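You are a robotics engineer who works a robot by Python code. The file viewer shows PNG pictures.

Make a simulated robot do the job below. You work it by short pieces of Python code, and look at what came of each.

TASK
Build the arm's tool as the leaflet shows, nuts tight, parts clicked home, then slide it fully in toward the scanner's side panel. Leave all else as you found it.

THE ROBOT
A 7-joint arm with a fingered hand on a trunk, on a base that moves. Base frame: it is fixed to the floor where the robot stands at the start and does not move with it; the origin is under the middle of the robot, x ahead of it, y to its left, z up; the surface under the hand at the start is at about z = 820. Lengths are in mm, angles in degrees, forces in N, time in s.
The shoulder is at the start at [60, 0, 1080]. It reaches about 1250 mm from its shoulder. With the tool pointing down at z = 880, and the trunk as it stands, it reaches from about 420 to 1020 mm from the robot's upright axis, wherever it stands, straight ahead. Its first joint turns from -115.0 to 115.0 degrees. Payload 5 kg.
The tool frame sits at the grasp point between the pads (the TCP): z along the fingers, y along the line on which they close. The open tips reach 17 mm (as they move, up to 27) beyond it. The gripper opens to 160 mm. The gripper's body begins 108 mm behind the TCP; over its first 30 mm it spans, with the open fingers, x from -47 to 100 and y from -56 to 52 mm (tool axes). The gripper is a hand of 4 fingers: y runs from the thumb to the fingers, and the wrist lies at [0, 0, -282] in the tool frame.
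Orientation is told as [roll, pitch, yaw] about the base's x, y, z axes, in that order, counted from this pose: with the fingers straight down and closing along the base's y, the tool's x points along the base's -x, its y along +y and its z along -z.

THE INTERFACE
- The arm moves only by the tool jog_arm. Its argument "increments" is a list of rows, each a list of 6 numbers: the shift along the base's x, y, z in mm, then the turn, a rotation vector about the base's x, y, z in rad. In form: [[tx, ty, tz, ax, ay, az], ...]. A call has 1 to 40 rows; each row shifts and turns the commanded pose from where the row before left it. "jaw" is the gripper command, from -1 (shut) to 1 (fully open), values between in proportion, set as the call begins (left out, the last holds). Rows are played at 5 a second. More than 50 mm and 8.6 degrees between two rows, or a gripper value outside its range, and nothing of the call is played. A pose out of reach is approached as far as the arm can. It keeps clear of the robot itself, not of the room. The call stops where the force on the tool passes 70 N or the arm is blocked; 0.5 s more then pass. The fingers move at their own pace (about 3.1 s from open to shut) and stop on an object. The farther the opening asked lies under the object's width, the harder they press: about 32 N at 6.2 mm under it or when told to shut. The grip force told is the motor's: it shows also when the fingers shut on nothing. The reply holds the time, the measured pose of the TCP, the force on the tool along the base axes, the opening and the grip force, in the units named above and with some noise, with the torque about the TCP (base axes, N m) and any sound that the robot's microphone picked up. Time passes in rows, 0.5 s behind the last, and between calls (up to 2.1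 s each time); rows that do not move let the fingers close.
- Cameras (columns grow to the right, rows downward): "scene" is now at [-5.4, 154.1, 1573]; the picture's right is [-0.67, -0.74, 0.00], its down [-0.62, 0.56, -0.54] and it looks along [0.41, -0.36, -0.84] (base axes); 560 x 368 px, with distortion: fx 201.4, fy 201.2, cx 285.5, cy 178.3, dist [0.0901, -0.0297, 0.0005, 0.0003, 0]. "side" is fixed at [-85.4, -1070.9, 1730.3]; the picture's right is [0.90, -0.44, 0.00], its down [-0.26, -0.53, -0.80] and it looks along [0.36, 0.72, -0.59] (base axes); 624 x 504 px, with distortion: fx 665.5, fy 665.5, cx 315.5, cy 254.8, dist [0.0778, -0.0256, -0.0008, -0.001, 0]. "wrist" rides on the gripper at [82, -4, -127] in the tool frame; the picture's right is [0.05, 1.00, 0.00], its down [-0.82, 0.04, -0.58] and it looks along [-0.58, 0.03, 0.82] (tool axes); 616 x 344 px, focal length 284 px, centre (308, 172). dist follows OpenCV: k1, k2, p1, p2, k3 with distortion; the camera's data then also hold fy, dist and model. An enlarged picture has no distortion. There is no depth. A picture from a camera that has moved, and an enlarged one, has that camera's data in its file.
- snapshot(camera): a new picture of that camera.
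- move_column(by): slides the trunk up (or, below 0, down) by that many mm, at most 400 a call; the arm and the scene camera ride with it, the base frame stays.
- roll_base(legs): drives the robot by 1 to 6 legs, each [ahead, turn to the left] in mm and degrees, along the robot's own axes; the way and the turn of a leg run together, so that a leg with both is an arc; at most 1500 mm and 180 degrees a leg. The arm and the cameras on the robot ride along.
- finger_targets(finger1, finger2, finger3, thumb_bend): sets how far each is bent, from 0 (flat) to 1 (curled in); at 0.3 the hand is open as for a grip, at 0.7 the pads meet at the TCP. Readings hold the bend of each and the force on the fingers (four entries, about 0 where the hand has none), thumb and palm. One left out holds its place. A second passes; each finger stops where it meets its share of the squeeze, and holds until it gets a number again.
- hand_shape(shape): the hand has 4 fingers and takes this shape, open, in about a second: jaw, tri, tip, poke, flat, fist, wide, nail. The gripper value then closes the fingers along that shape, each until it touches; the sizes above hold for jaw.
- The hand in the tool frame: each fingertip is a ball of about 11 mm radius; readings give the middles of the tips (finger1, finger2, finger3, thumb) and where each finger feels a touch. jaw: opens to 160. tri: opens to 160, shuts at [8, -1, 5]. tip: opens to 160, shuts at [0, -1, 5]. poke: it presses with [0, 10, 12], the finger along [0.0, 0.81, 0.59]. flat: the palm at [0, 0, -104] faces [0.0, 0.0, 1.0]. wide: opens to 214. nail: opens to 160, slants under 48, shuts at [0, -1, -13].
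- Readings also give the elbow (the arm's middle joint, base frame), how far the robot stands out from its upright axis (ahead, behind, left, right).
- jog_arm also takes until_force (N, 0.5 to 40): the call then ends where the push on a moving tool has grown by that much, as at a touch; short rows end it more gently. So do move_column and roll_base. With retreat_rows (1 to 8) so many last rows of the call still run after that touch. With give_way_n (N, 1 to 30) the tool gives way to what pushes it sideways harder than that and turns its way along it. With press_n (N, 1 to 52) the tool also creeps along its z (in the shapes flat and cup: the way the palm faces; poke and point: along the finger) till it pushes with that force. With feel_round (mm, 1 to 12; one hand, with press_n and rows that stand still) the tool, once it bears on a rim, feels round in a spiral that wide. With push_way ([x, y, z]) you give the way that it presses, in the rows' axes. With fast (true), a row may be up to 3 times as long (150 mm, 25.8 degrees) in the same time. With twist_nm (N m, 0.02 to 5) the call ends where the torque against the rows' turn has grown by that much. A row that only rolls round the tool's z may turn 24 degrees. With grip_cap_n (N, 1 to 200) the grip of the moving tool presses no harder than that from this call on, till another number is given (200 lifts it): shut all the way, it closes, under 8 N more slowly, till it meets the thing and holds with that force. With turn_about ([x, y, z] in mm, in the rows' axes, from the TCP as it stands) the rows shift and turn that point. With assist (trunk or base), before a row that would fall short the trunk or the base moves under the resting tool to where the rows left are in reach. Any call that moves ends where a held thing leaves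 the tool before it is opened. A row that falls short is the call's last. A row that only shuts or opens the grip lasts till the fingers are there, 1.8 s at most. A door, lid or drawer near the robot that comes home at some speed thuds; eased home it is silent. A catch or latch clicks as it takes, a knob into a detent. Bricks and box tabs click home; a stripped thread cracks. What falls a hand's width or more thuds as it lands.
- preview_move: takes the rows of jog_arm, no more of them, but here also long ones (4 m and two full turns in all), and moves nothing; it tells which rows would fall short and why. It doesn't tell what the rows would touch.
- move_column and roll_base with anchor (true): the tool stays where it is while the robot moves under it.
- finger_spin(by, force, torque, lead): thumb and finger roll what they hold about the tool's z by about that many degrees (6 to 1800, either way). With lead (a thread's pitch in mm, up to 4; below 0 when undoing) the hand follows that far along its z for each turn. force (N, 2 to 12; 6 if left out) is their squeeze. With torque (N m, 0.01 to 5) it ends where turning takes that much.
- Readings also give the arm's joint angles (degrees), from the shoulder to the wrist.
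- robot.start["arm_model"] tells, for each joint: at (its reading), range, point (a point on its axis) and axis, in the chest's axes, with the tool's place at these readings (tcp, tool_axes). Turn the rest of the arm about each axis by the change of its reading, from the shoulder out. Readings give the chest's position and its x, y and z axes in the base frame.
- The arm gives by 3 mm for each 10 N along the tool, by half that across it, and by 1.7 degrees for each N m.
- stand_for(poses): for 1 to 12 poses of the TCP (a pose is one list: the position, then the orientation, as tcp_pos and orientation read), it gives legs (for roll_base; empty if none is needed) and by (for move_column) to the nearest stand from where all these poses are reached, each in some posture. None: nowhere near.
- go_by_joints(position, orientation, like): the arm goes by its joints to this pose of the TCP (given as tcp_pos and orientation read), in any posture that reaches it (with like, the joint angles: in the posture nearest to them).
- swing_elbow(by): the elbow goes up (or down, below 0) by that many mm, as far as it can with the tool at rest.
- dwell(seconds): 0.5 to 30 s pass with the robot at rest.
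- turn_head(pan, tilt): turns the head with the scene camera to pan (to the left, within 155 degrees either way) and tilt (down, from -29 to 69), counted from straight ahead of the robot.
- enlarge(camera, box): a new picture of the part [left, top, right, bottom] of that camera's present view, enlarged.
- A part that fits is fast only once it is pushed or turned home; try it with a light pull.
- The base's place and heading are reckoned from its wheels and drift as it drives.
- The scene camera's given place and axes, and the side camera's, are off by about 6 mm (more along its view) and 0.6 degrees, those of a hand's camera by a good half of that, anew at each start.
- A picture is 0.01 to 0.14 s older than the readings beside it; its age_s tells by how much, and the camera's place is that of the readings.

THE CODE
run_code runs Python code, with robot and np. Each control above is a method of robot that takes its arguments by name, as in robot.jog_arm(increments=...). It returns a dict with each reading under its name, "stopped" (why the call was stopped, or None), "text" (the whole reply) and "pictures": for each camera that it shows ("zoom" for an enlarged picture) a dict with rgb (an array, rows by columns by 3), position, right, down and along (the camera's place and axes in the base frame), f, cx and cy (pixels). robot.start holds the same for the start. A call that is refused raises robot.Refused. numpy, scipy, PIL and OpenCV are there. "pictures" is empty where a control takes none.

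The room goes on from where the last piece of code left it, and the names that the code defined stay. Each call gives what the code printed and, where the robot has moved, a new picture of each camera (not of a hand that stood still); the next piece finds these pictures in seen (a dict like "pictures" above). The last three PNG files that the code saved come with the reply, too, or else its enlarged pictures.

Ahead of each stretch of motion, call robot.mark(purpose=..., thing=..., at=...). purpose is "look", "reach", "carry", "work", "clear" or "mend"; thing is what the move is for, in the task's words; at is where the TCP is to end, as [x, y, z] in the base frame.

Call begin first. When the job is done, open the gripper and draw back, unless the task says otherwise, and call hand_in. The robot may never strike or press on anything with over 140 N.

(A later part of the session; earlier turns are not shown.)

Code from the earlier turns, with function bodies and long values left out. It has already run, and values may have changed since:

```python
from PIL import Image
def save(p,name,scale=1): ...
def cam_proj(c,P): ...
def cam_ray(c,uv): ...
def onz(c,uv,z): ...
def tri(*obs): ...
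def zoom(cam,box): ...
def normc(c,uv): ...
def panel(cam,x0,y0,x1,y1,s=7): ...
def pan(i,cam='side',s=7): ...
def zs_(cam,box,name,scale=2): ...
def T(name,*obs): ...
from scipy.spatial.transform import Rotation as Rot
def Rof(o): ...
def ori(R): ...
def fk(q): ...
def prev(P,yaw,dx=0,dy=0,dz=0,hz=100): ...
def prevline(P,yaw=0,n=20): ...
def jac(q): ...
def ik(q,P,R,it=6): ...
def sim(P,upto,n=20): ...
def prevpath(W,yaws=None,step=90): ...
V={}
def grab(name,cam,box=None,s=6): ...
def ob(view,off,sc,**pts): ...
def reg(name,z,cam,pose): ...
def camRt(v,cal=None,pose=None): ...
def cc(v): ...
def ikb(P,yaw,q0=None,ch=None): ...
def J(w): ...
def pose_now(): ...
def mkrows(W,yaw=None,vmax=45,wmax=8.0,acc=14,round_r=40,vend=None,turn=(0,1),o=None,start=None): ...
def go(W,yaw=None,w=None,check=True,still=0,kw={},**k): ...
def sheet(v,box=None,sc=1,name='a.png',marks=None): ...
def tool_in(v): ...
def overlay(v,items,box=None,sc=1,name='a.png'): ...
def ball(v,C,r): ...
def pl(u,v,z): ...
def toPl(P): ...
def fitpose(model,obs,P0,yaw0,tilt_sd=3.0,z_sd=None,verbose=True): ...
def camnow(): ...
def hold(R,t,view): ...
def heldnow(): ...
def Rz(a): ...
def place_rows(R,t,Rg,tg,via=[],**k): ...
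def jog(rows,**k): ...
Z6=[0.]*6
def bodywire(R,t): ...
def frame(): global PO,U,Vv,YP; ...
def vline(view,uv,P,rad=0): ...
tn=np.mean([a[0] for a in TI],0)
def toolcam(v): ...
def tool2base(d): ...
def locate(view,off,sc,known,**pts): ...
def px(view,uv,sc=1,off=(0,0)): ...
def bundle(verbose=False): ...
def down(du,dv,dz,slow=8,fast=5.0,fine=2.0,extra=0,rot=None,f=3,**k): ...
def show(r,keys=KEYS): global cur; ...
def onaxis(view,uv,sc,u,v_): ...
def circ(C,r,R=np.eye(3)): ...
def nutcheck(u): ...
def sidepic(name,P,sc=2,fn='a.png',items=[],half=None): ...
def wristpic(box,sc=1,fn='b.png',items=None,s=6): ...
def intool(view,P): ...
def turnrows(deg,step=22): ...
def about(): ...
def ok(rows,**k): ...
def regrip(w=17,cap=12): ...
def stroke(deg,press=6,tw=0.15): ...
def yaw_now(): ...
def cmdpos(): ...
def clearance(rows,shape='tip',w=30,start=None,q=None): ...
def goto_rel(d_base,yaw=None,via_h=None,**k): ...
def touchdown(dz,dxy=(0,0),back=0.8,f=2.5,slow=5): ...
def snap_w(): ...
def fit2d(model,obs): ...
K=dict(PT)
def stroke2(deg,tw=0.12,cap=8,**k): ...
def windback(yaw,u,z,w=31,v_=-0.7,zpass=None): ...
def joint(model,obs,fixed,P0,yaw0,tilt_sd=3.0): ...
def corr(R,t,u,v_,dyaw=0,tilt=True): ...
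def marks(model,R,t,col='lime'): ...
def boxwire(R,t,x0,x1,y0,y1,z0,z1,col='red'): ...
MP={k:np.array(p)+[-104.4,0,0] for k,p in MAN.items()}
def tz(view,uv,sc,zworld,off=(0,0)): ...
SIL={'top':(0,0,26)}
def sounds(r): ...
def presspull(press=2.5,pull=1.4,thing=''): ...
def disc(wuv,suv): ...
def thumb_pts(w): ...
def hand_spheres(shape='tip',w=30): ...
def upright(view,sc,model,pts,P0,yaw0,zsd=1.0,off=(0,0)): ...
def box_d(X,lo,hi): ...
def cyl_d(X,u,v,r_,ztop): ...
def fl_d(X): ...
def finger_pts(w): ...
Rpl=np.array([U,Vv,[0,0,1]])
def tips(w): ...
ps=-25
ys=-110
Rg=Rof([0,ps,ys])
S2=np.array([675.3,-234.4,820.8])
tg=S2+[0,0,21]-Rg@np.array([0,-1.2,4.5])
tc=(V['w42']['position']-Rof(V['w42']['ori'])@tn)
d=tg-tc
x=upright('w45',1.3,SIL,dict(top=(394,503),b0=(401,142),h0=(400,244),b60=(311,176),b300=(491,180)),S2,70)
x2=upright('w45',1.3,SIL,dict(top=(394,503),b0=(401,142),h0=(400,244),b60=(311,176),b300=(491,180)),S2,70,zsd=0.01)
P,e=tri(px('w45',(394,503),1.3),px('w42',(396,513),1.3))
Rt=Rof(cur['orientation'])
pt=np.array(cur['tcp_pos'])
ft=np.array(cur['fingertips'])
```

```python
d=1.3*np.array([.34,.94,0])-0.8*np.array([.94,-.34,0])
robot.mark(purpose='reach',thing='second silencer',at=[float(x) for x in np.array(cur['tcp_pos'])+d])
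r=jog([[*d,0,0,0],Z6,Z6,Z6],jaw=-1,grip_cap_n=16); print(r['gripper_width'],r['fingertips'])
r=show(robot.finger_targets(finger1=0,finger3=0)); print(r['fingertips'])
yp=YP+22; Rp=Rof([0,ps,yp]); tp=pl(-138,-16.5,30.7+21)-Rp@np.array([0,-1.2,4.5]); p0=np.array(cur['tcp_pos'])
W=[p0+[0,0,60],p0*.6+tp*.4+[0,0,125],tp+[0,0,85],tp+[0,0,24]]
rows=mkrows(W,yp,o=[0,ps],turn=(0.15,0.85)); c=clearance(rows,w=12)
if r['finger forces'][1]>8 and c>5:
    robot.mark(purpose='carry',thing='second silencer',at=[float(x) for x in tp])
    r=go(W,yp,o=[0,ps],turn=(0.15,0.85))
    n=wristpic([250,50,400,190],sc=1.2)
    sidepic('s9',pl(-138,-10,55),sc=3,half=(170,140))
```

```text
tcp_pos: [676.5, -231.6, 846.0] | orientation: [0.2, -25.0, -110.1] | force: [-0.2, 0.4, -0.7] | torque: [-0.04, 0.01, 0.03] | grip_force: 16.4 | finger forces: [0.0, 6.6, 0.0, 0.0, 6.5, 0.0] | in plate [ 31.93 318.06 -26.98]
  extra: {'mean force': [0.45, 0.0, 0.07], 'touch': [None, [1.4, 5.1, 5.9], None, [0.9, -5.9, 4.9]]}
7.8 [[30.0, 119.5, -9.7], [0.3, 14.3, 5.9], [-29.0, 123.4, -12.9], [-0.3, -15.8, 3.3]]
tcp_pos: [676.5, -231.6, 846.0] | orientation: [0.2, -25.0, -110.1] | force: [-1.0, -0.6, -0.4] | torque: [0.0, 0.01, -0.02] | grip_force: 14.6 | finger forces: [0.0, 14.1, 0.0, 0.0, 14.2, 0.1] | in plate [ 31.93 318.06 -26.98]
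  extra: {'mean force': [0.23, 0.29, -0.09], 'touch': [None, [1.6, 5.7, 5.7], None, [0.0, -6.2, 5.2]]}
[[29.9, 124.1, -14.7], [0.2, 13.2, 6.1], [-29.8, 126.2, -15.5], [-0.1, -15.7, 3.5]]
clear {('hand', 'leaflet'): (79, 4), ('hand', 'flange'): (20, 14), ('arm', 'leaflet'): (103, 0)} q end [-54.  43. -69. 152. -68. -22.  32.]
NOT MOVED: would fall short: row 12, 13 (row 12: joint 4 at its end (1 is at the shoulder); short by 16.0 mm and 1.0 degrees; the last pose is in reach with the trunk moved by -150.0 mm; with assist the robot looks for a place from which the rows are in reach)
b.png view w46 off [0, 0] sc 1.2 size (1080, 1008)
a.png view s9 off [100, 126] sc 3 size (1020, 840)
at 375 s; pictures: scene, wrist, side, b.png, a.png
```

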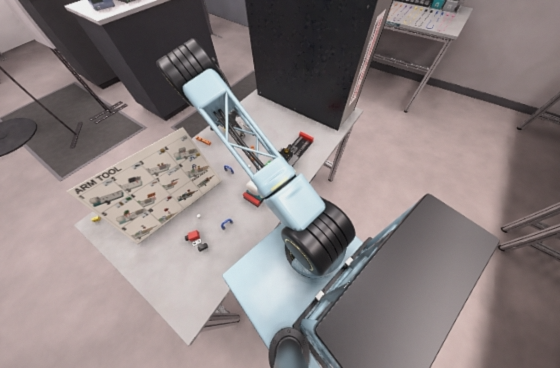

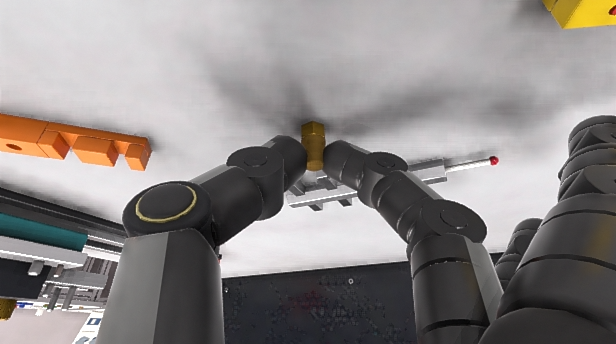

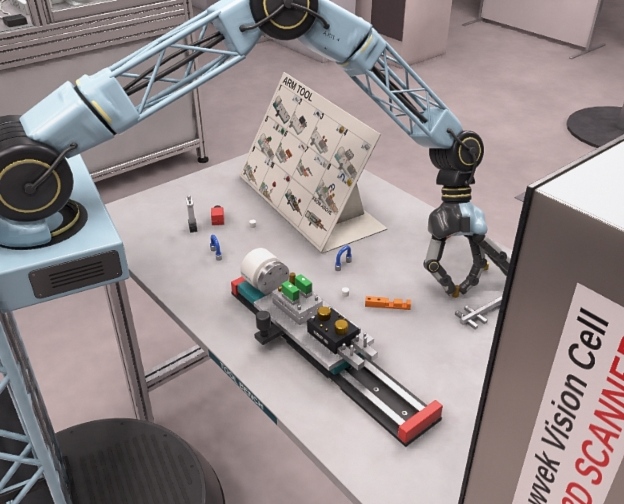

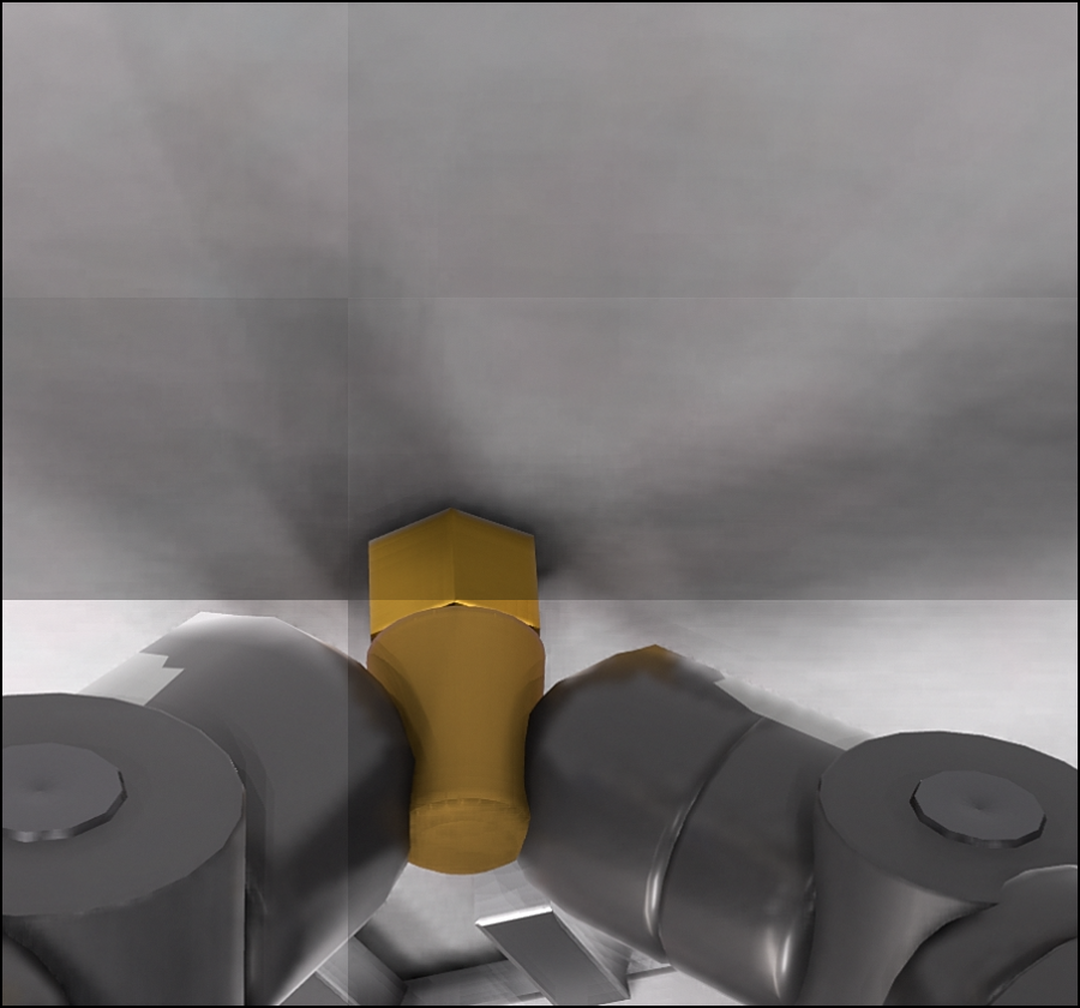

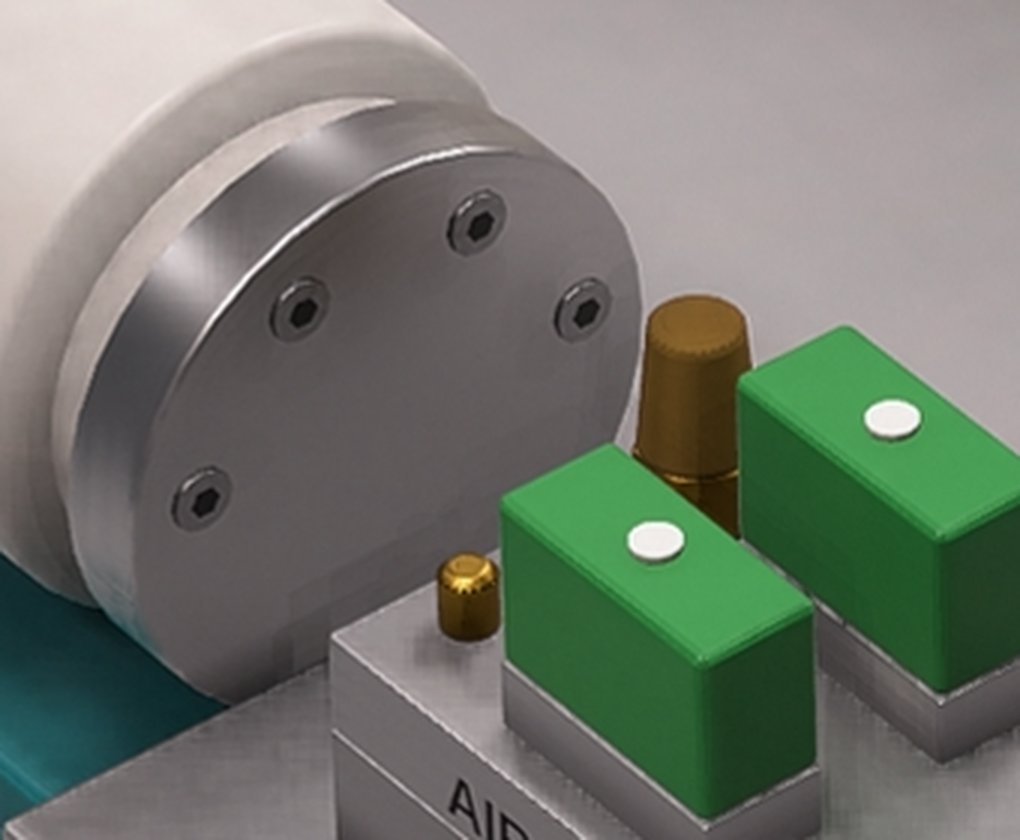

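```python
out=[]
for yw in range(0,360,4):
    Rg=Rpl@Rof([0,-25,YP+yw]); o=[]
    for w in (8.5,15):
        C,rad,nf=tips(w)
        for zb in (30.7,34.5):
            X=(C-[0,-1.2,4.5])@Rg.T+[-138,-16.5,zb+26-5]
            d=np.min([box_d(X,(-122,-24.5,0),(-86,-8.5,61)),box_d(X,(-122,7.5,0),(-86,23.5,61)),cyl_d(X,-138,15.5,6.0,56.7),fl_d(X)],axis=0)-rad
            o.append(d.min())
    out.append((yw,*np.round(o,1)))
out=np.array(out); print(out[out[:,2]>-4])
print([j['range'] for j in robot.start['arm_model']['joints']] if 'joints' in robot.start['arm_model'] else robot.start['arm_model'])
P=lambda p,o:[float(x) for x in (*p,*o)]
print(robot.stand_for(poses=[P(tp,[0,-25,yp]),P(tp+[0,0,30],[0,-25,yp]),P(tp+[0,0,60],[0,-25,yp])])['text'])
print(robot.stand_for(poses=[P(tp,[0,-25,yp]),P(tp+[0,0,60],[0,-25,yp]),P([678,531,840],[0,0,-20]),P([788,-184,840],[0,0,-80]),P([262,262,900],[0,0,-20])])['text'])
```

```text
[[  0.   -4.2  -1.9  -6.2  -4.8]
 [  4.   -3.4  -1.6  -5.4  -4.4]
 [  8.   -2.5  -1.1  -4.3  -3.7]
 [ 12.   -1.4  -0.4  -3.4  -2.9]
 [ 16.   -0.1   0.4  -2.3  -1.9]
 [ 20.   -0.   -0.   -1.1  -0.7]
 [ 24.   -1.1  -1.1  -0.2  -0.2]
 [ 28.   -2.2  -2.2  -1.4  -1.4]
 [ 32.   -3.2  -3.2  -2.6  -2.6]
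 [152.   -5.1  -3.6  -7.9  -5.7]
 [168.   -5.   -3.5  -6.7  -4.9]
 [172.   -4.1  -2.7  -5.2  -5.2]
 [176.   -4.   -2.4  -5.6  -5.6]
 [180.   -4.7  -2.5  -6.3  -5.8]
 [184.   -5.3  -2.5  -6.7  -5.8]
 [188.   -5.7  -2.4  -6.9  -5.5]
 [192.   -5.8  -2.5  -7.   -5. ]
 [196.   -5.8  -2.5  -6.9  -4.4]
 [200.   -5.6  -2.3  -6.7  -3.6]
 [204.   -5.1  -2.   -6.2  -2.7]
 [208.   -4.5  -2.   -5.5  -2.2]
 [212.   -3.7  -3.2  -4.4  -1.8]
 [320.   -4.2  -3.8  -6.5  -5.3]
 [324.   -2.9  -2.9  -5.6  -4.5]
 [328.   -2.   -2.   -4.2  -3.4]
 [332.   -3.   -1.1  -4.2  -2. ]
 [336.   -3.9  -1.2  -5.3  -2.5]
 [340.   -4.5  -1.7  -6.1  -3.4]
 [344.   -4.9  -2.   -6.6  -4.1]
 [348.   -5.1  -2.1  -6.8  -4.7]
 [352.   -5.   -2.1  -6.8  -5. ]
 [356.   -4.7  -2.1  -6.6  -5. ]]
{'at': [60.0, 19.27, 23.71, 103.48, -8.9, 59.07, -122.89], 'range': [[-112.0, 112.0], [-18.0, 155.0], [-147.0, 147.0], [2.0, 147.0], [-164.0, 164.0], [-115.0, 115.0], [-172.0, 172.0]], 'point': [[59.9, 0.1, -99.9], [59.9, 0.1, 0.1], [84.6, -42.7, 141.5], [176.0, -166.2, 458.3], [297.0, -252.4, 419.1], [522.8, -398.3, 258.1], [522.8, -398.3, 188.1]], 'axis': [[0.0001, -0.0001, -1.0], [0.866, 0.5, 0.0], [0.165, -0.2857, 0.944], [0.6032, 0.7865, 0.1326], [0.7204, -0.4658, -0.5138], [0.5429, 0.8398, -0.0001], [0.0001, -0.0002, -1.0]], 'slides': [False, False, False, False, False, False, False], 'tcp': [522.8, -398.4, -23.6], 'tool_axes': [[-1.0, -0.0001, -0.0001], [-0.0001, 1.0, -0.0002], [0.0001, -0.0002, -1.0]]}
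legs: [[-75.0, 0.0]]
by: 0.0
legs: [[225.0, 0.0]]
by: 400.0
at 375 s; pictures: scene, wrist, side
```

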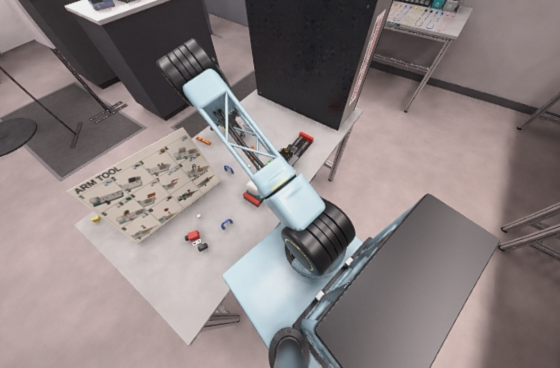

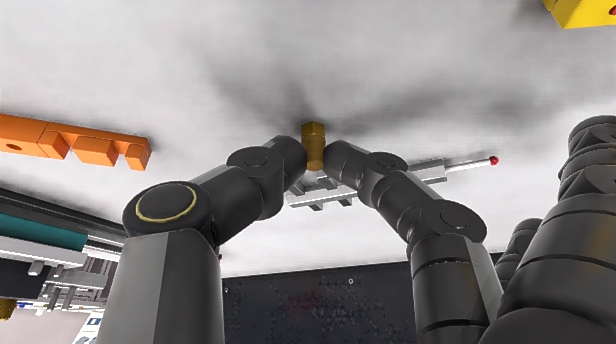

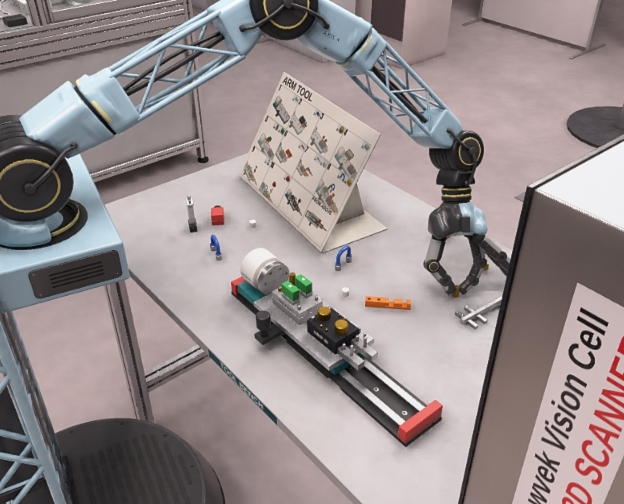

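```python
robot.mark(purpose='carry',thing='second silencer',at=[float(x) for x in tp])
r=show(robot.move_column(by=210)); print(r['chest position'])
yp=YP+21; Rp=Rof([0,ps,yp]); tp=pl(-138,-16.5,30.7+21)-Rp@np.array([0,-1.2,4.5])
W=[tp+[70,-15,68],tp+[0,0,52],tp+[0,0,22]]
rows=mkrows(W,yp,o=[0,ps],turn=(0.0,0.75),round_r=25); c=clearance(rows,w=12); print(robot.preview_move(increments=rows+[[0,0,-27,0,0,0]])['text'][:400])
```

```text
tcp_pos: [678.4, -231.4, 1055.6] | orientation: [0.2, -25.0, -110.1] | force: [0.2, 0.7, 0.7] | torque: [0.0, 0.0, -0.03] | grip_force: 14.1 | finger forces: [0.0, 14.1, 0.0, 0.1, 14.2, 0.0] | in plate [ 32.17 319.96 182.62]
  extra: {'touch': [None, [0.7, 5.8, 5.7], None, [0.3, -6.1, 5.0]]}
[-130.0, -0.1, 1404.8]
clear {('hand', 'leaflet'): (91, 2), ('hand', 'flange'): (20, 12)} q end [-38.  72. -41. 145. -24. -38.  10.]
every row is in reach
fingertips at the last pose, as now bent (base frame): [[396.0, -42.0, 926.0], [324.0, -134.0, 920.0], [427.0, -86.0, 952.0], [300.0, -149.0, 922.0]]
at 378 s; pictures: scene, wrist, side
```

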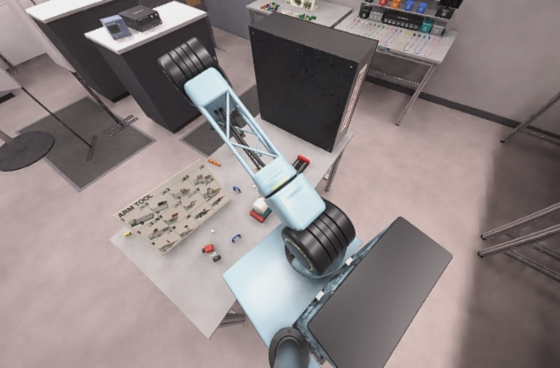

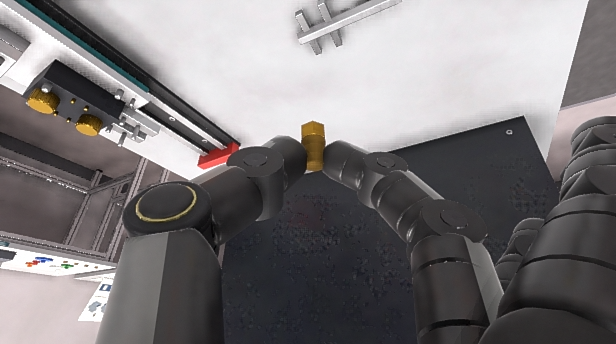

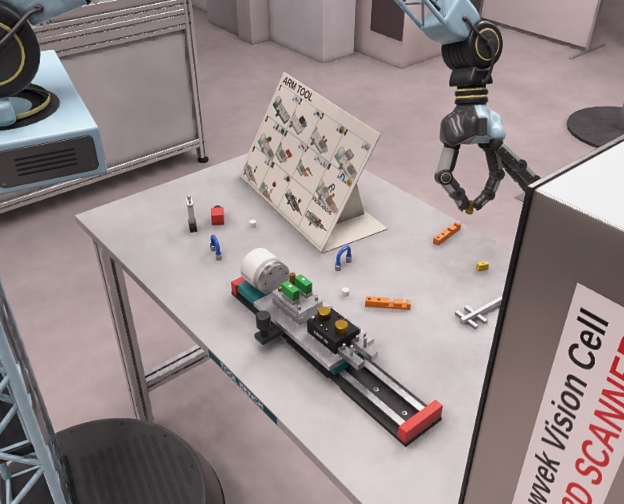

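```python
r=go(W,yp,o=[0,ps],turn=(0.0,0.75),round_r=25)
print(r['joint angles'],r['chest position'])
n=wristpic([250,50,400,190],sc=1.2)
sidepic('s9',pl(-138,-10,55),sc=3,half=(170,140))
```

```text
tcp_pos: [313.6, -140.4, 952.5] | orientation: [-0.4, -24.8, -55.9] | force: [0.3, -0.6, 0.7] | torque: [0.03, 0.0, 0.02] | grip_force: 13.6 | finger forces: [0.0, 13.9, 0.0, 0.0, 13.8, 0.0] | in plate [-138.76  -14.92   79.52]
  extra: {'touch': [None, [2.1, 5.4, 6.4], None, [0.0, -6.0, 4.4]]}
[-36.9, 70.7, -40.2, 144.2, -22.2, -36.8, 7.5] [-131.8, -0.6, 1407.6]
b.png view w47 off [0, 0] sc 1.2 size (1080, 1008)
a.png view s9 off [100, 126] sc 3 size (1020, 840)
at 381 s; pictures: scene, wrist, side, b.png, a.png
```

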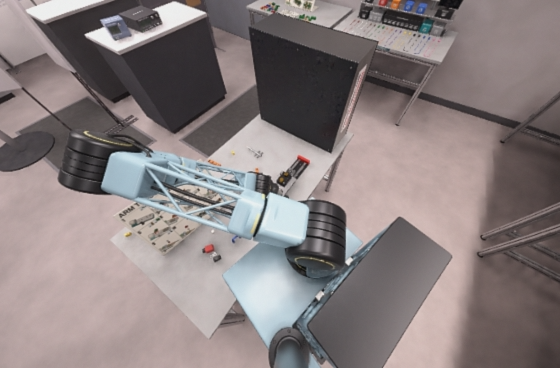

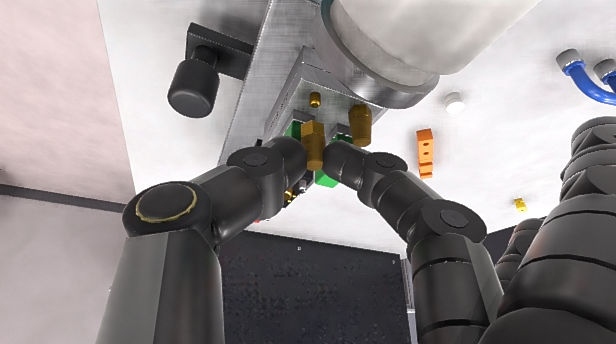

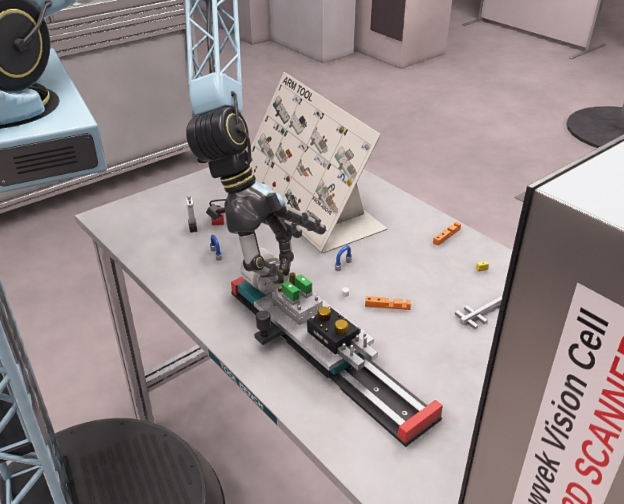

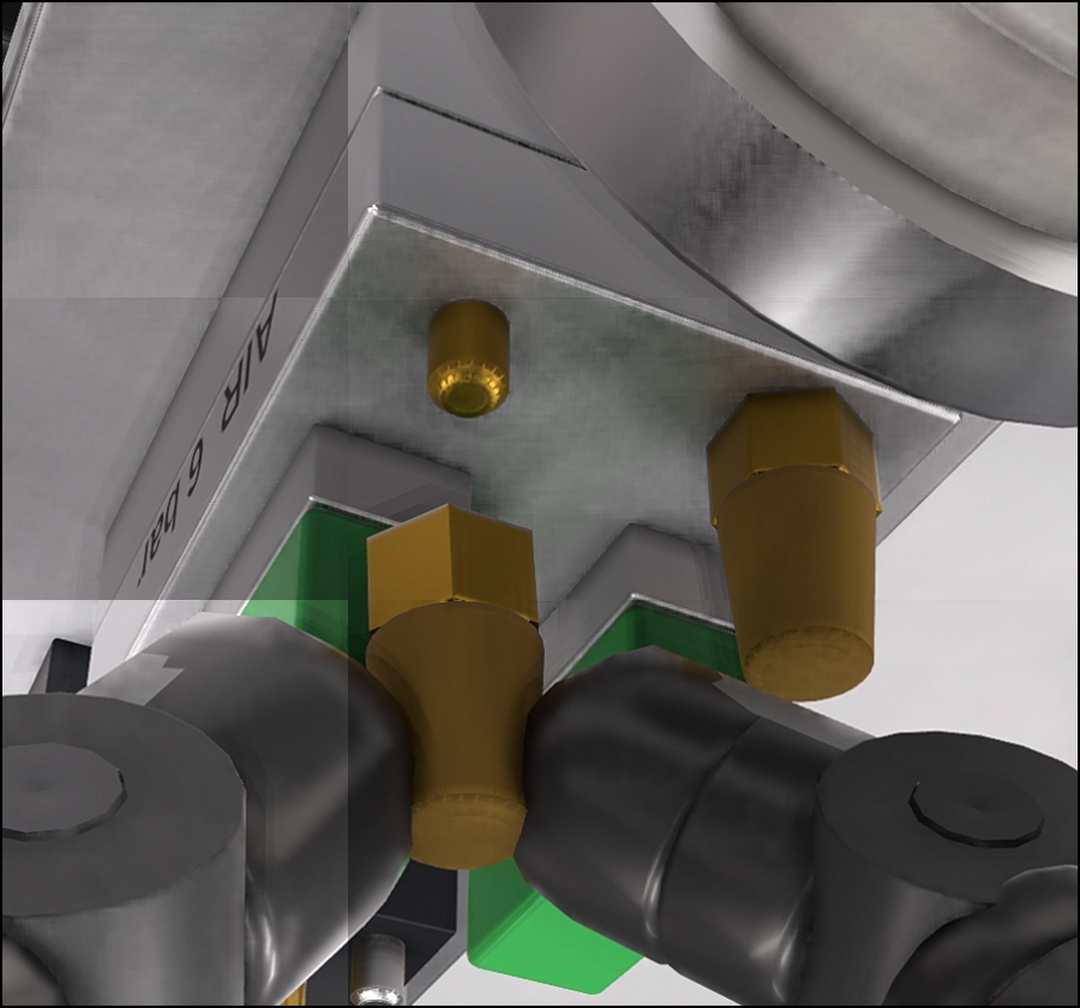

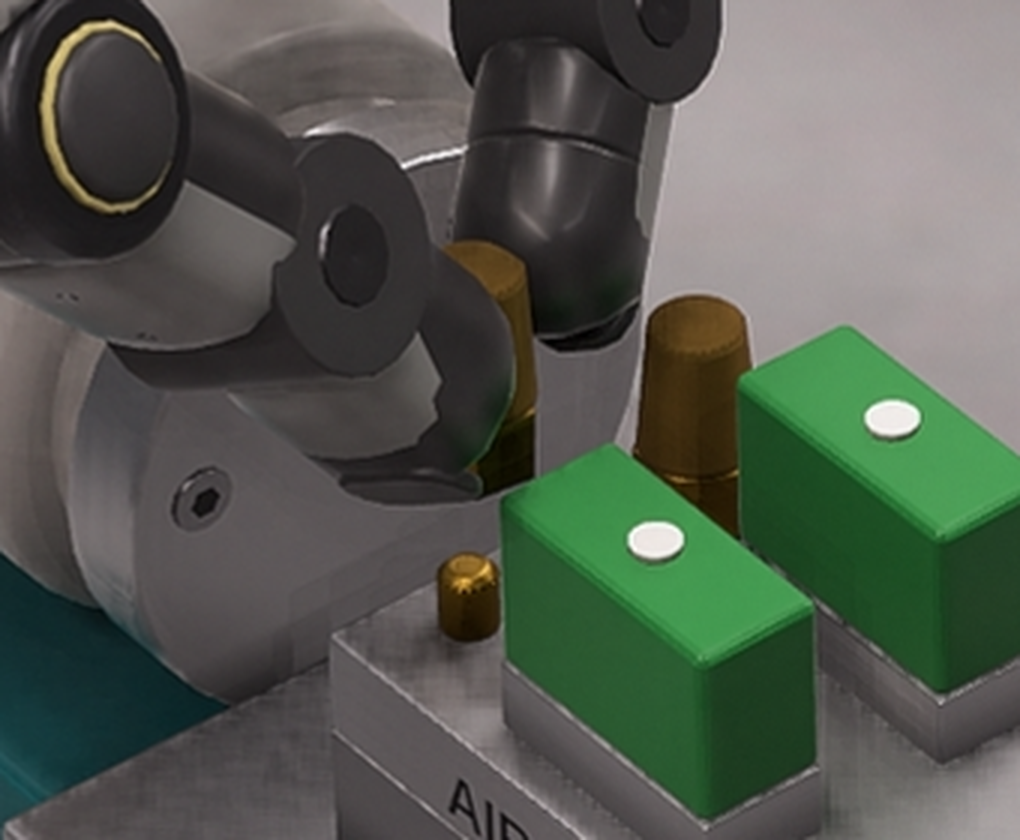

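```python
K['silF']=pl(-138,15.5,56.6)
print(cam_proj(cc('s9'),np.array([K['silF'],K['m_msN']]))*3-np.array([100,126])*3, MP)
K['m_cRN']=None
obs=[('w47',(0,0),1.2,dict(top=(467,835),b0=(449,504),h0=(454,599),b60=(367,540),b300=(531,531),h60=(371,630),h300=(538,623))),
     ('s9',(100,126),3,dict(top=(482,267),b120=(484,496),b180=(535,478),h180=(535,410)))]
del K['m_cRN']
fixed=[('w47',(0,0),1.2,dict(m_msN=(467,399),silF=(808,668),m_mnN=(377,996)))]
R,t=joint(SIL,obs,fixed,pl(-138,-16,53),126)
hy=Rot.from_matrix(R).as_euler('zxy',degrees=True)[0]
print(corr(R,t,-138,-16.5,dyaw=hy-YP))
```

```text
[[696.3  315.86]
 [468.4  566.69]] {'msN': array([-138.4,  -16. ,   38. ]), 'msF': array([-138.4,   16. ,   38. ]), 'mvN1': array([-115.4,  -16. ,   37.3]), 'mvF1': array([-115.4,   16. ,   37.3]), 'mvN2': array([-93.4, -16. ,  37.3]), 'mvF2': array([-93.4,  16. ,  37.3]), 'mnN': array([-71.4, -21. ,  39.1]), 'mnF': array([-71.4,  21. ,  39.1])}
in plate [-135.8   -16.79   54.24] dyaw -152.95 tilt [-1.22  3.17] sd [0.14 0.21 0.16 0.71 0.49 1.  ] cam [-0.22  0.23  1.39]
 res {'w47:top': [-0.5, 4.7], 's9:top': [-1.5, -1.2], 's9:b120': [-1.5, 1.9], 'w47:silF': [-0.2, 4.9], 'w47:m_mnN': [-172.4, -179.8]}
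(np.float64(-2.1966317795460384), np.float64(0.2917915071420296), array([ 0.02, -0.06, -0.  ]), [-1.1550879625302173, -3.2987082358202144, -25.280390976633498])
at 381 s; pictures: none, as the robot has not moved
```

```python
K['silF']=pl(-138,15.5,55.9); SIL['top']=(0,0,25.4)
print(cam_proj(cc('w47'),np.array([K['q_pN'],K['q_pF'],K['m_mnN'],K['m_mnF']]))*1.2)
fixed=[('w47',(0,0),1.2,dict(m_msN=(467,399),silF=(808,668)))]
R,t=joint(SIL,obs,fixed,pl(-138,-16,53),126)
hy=Rot.from_matrix(R).as_euler('zxy',degrees=True)[0]
print(corr(R,t,-138,-16.5,dyaw=hy-YP))
def ring(R,t,r_,z,col='red'): a=np.linspace(0,2*np.pi,30); return (np.c_[r_*np.cos(a),r_*np.sin(a),0*a+z]@R.T+t,col)
hexa=lambda z:(np.array([SIL['b%d'%(k%360)] for k in range(0,361,60)],float)@R.T+t+R@[0,0,z],'red')
it=[hexa(0),hexa(9),ring(R,t,5,25.4)]+[(np.array([K[k]]),'cyan') for k in ('m_msN','silF','q_pN','q_pF','m_mnF')]+boxwire(Rz(YP),pl(-104,-16.5,30.7),-18,18,-8,8,0,30,'yellow')
overlay('w47',it,sc=1.2,name='b.png'); overlay('s9',it,box=[200,180,380,360],sc=5,name='a.png')
```

```text
[[  72.24  935.49]
 [ 381.15 1002.38]
 [ 170.1   780.27]
 [ 515.18  865.32]]
in plate [-135.95  -16.69   54.29] dyaw -153.48 tilt [-1.27  3.53] sd [0.14 0.2  0.13 0.65 0.46 0.98] cam [ 0.22 -0.22  0.68]
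 res {'s9:b120': [-1.7, 1.4]}
(np.float64(-2.047601950241045), np.float64(0.19422127379790766), array([ 0.02, -0.06, -0.  ]), [-1.093639309359446, -3.1315140269462063, -25.22646423258277])
b.png view w47 off [0, 0] sc 1.2 size (1080, 1008)
a.png view s9 off [200, 180] sc 5 size (900, 900)
at 381 s; pictures: b.png, a.png
```

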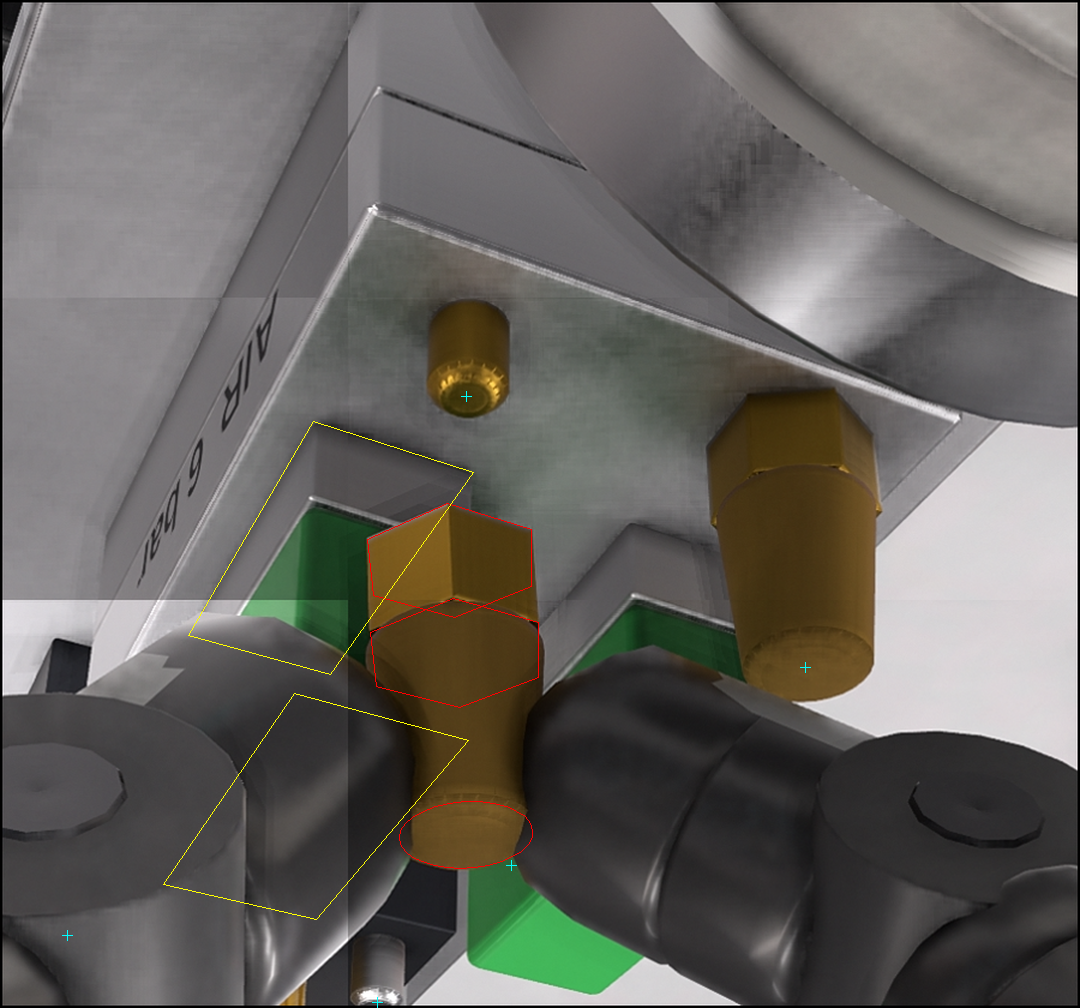

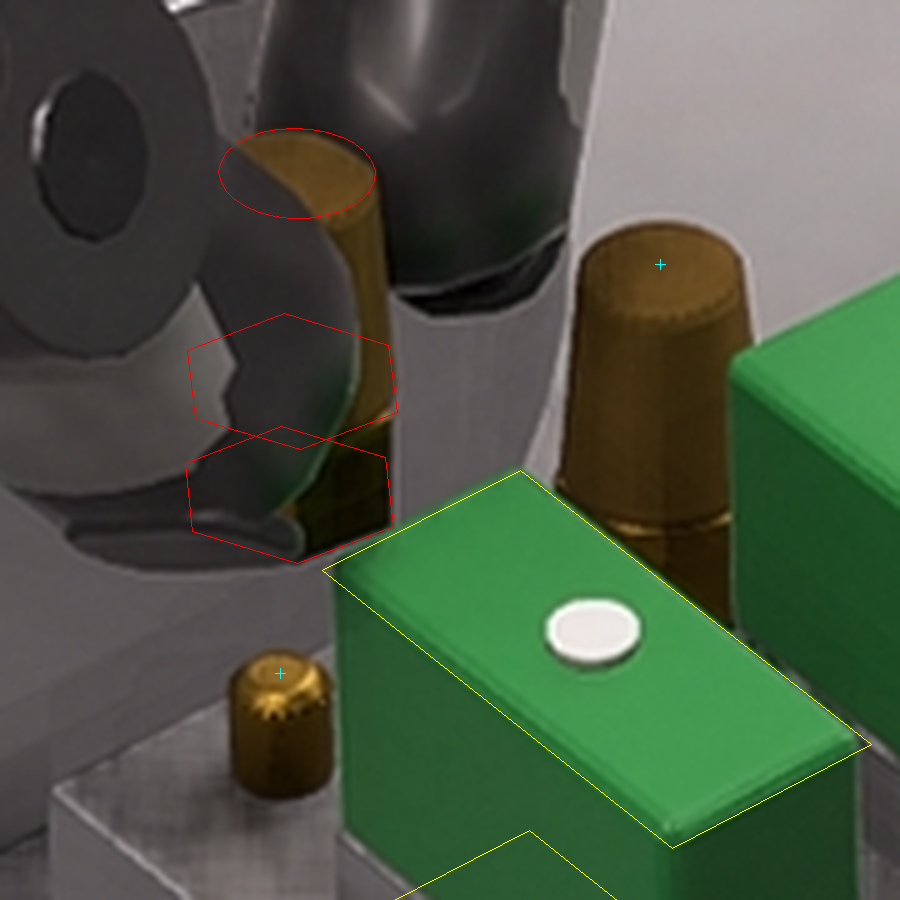

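```python
du,dv,rv,ab=corr(R,t,-138,-16.5,dyaw=hy-YP)
c=du*U+dv*Vv
print(robot.preview_move(increments=[[float(x) for x in (c[0]/3,c[1]/3,-4.5,*(rv/3))]]*3+[[0,0,-14,0,0,0]])['text'][:200])
robot.mark(purpose='carry',thing='second silencer',at=[float(x) for x in np.array(cur['tcp_pos'])+c-[0,0,23.6]])
r=down(du,dv,23.6,slow=10,extra=4,fine=1.5,f=12,rot=rv,turn_about=ab); print(sounds(r))
n=wristpic([250,80,400,190],sc=1.2)
sidepic('s9',pl(-138,-10,55),sc=3,half=(170,140))
```

```text
every row is in reach
fingertips at the last pose, as now bent (base frame): [[396.0, -40.0, 933.0], [324.0, -132.0, 920.0], [425.0, -84.0, 960.0], [300.0, -147.0, 921.0]]
tcp_pos: [310.6, -139.0, 927.0] | orientation: [3.7, -25.8, -57.4] | force: [1.9, -3.0, 7.9] | torque: [-0.04, 0.0, 0.0] | grip_force: 16.0 | finger forces: [0.0, 15.8, 0.1, 0.0, 15.2, 0.0] | in plate [-140.8   -17.53   54.02]
  extra: {'touch': [None, [0.8, 6.2, 5.6], None, [0.0, -5.9, 5.3]], 'heard': 'snap'}
['heard: snap']
b.png view w48 off [0, 0] sc 1.2 size (1080, 792)
a.png view s9 off [100, 126] sc 3 size (1020, 840)
at 383 s; pictures: scene, wrist, side, b.png, a.png
```

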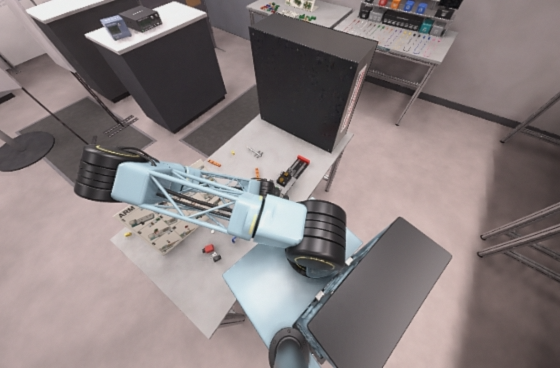

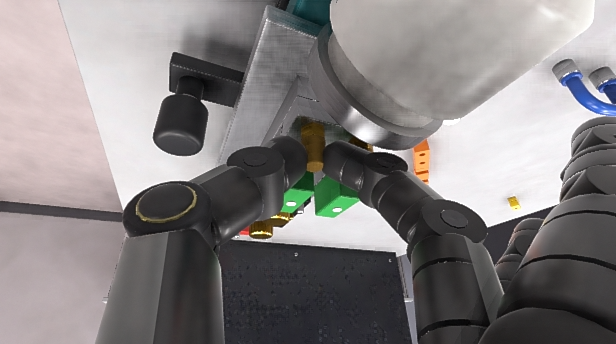

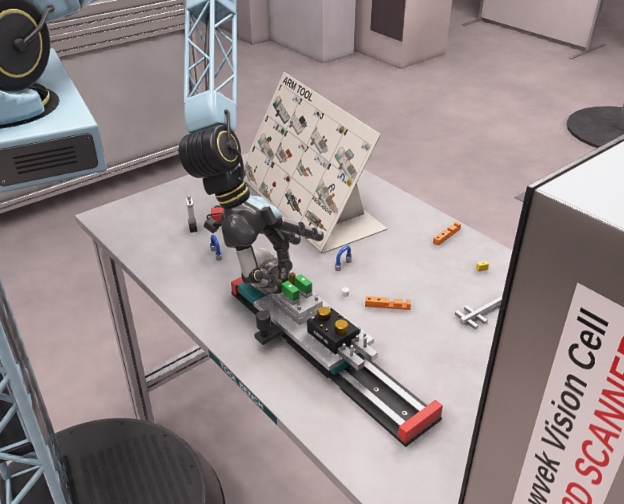

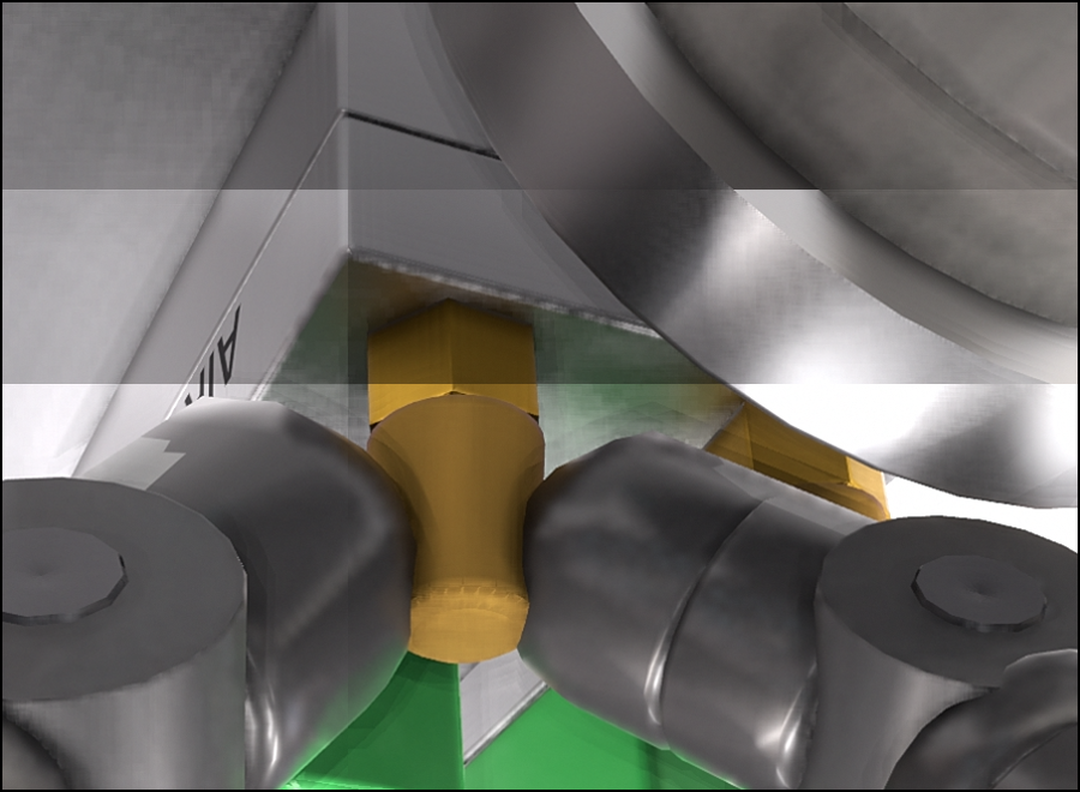

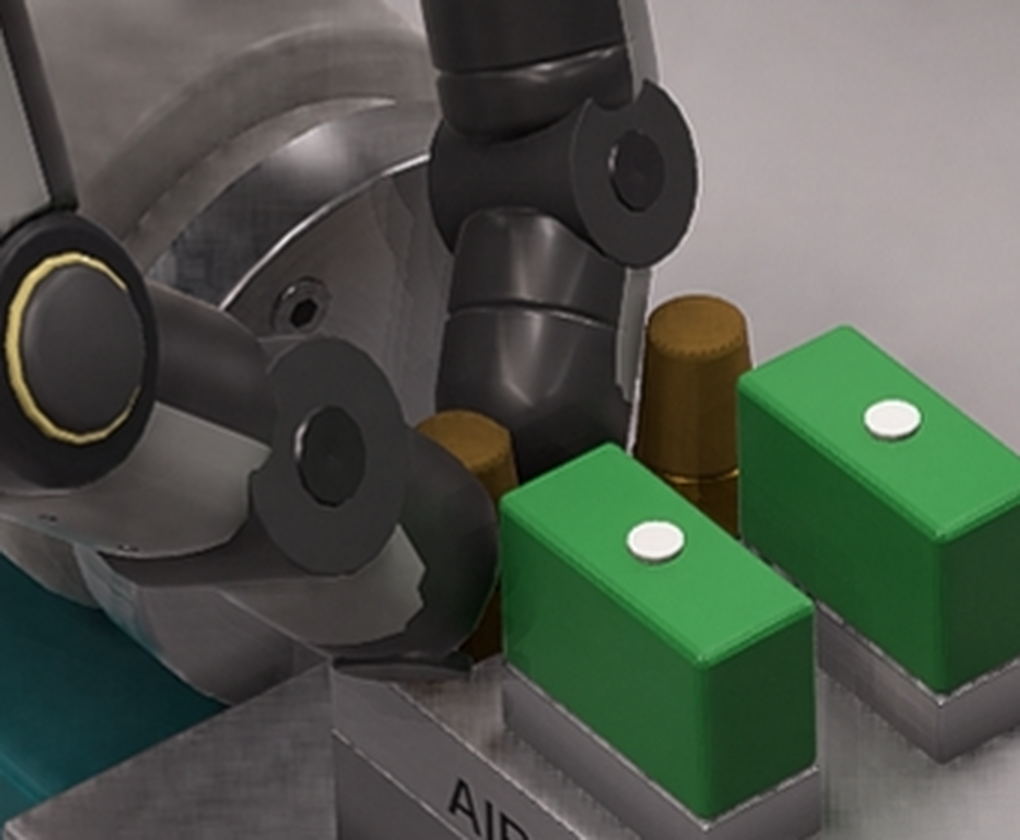

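```python
robot.mark(purpose='work',thing='second silencer',at=[float(x) for x in cur['tcp_pos']])
r=jog([[0,0,2.0,0,0,0],[0,0,1.6,0,0,0],Z6,Z6,Z6]); print(sounds(r))
```

```text
tcp_pos: [310.5, -137.8, 928.4] | orientation: [3.7, -25.6, -57.4] | force: [2.2, -4.0, -0.9] | torque: [0.02, -0.01, 0.05] | grip_force: 14.1 | finger forces: [0.0, 14.1, 0.0, 0.0, 13.7, 0.0] | in plate [-141.99  -17.36   55.42]
  extra: {'mean force': [1.99, -3.06, -0.59], 'touch': [None, [1.6, 6.2, 6.5], None, [-0.9, -6.1, 4.9]]}
[]
at 385 s; pictures: scene, wrist, side
```

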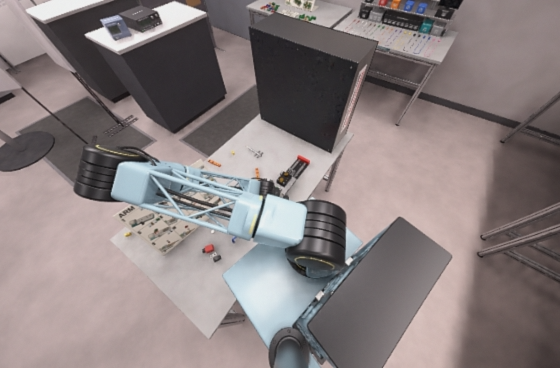

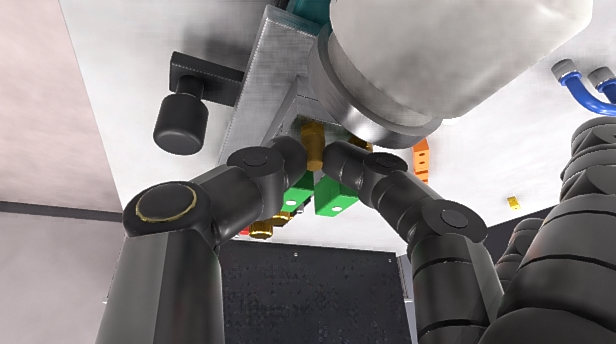

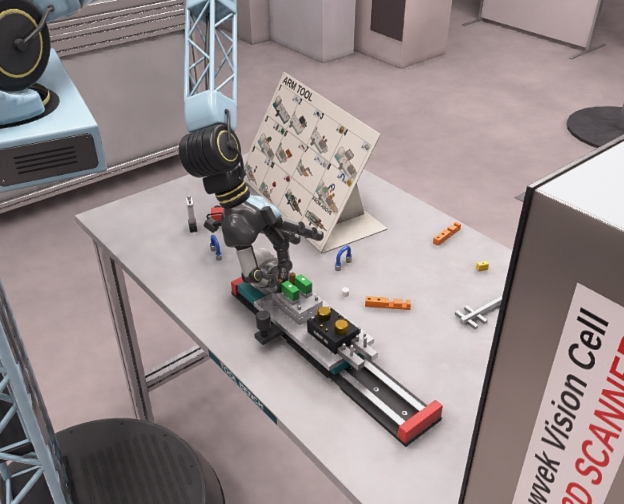

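```python
ims=[pan(i,s=6)[0] for i in (7,8)]
Image.fromarray(np.hstack(ims)).save('a.png')
TZ=821.3
pts=dict(b0=((148,84),0),t0=((67,196),16),t0b=((155,299),16),b1=((1125,273),0),t1=((1087,381),16),t1b=((1105,462),16),h1=((202,265),16),h2=((425,305),16),
 j=((553,283),16),jb=((604,375),16),s1a=((633,296),16),s1b=((733,320),16),s2a=((919,349),16),s2b=((1009,367),16),sf1=((665,231),7),sf2=((765,250),7))
P={k:onz(*px('w43',uv,1.1),TZ-1+z) for k,(uv,z) in pts.items()}
a=(P['h2']-P['h1']); a=(P['t1']-P['t0']); a/=np.linalg.norm(a); b=np.cross([0,0,1],a)
print(np.degrees(np.arctan2(a[1],a[0])),P['h1'],P['h2'])
for k,p in P.items(): print(k,np.round([(p-P['h1'])@a,(p-P['h1'])@b],1))
sidepic('s11',np.array([770,-50,835]),sc=3,half=(170,140),fn='b.png')
sidepic('s12',pl(70,0,20),sc=3,half=(190,150),fn='c.png')
```

```text
-33.142773090300715 [ 497.47 -175.39  836.3 ] [ 514.05 -186.34  836.3 ]
b0 [-8.1  7.2]
t0 [-7.7  7.8]
t0b [-7.8 -7.9]
b1 [86.   7.4]
t1 [85.9  7.8]
t1b [85.9 -7.7]
h1 [0. 0.]
h2 [19.9 -0.1]
j [34.4  8.1]
jb [34.2 -7.6]
s1a [41.8  8.3]
s1b [50.9  7.3]
s2a [69.1  8.1]
s2b [78.   7.8]
sf1 [41.9  8.4]
sf2 [51.4  8.4]
b.png view s11 off [97, 122] sc 3 size (1020, 840)
c.png view s12 off [79, 114] sc 3 size (1140, 900)
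at 385 s; pictures: a.png, b.png, c.png
```

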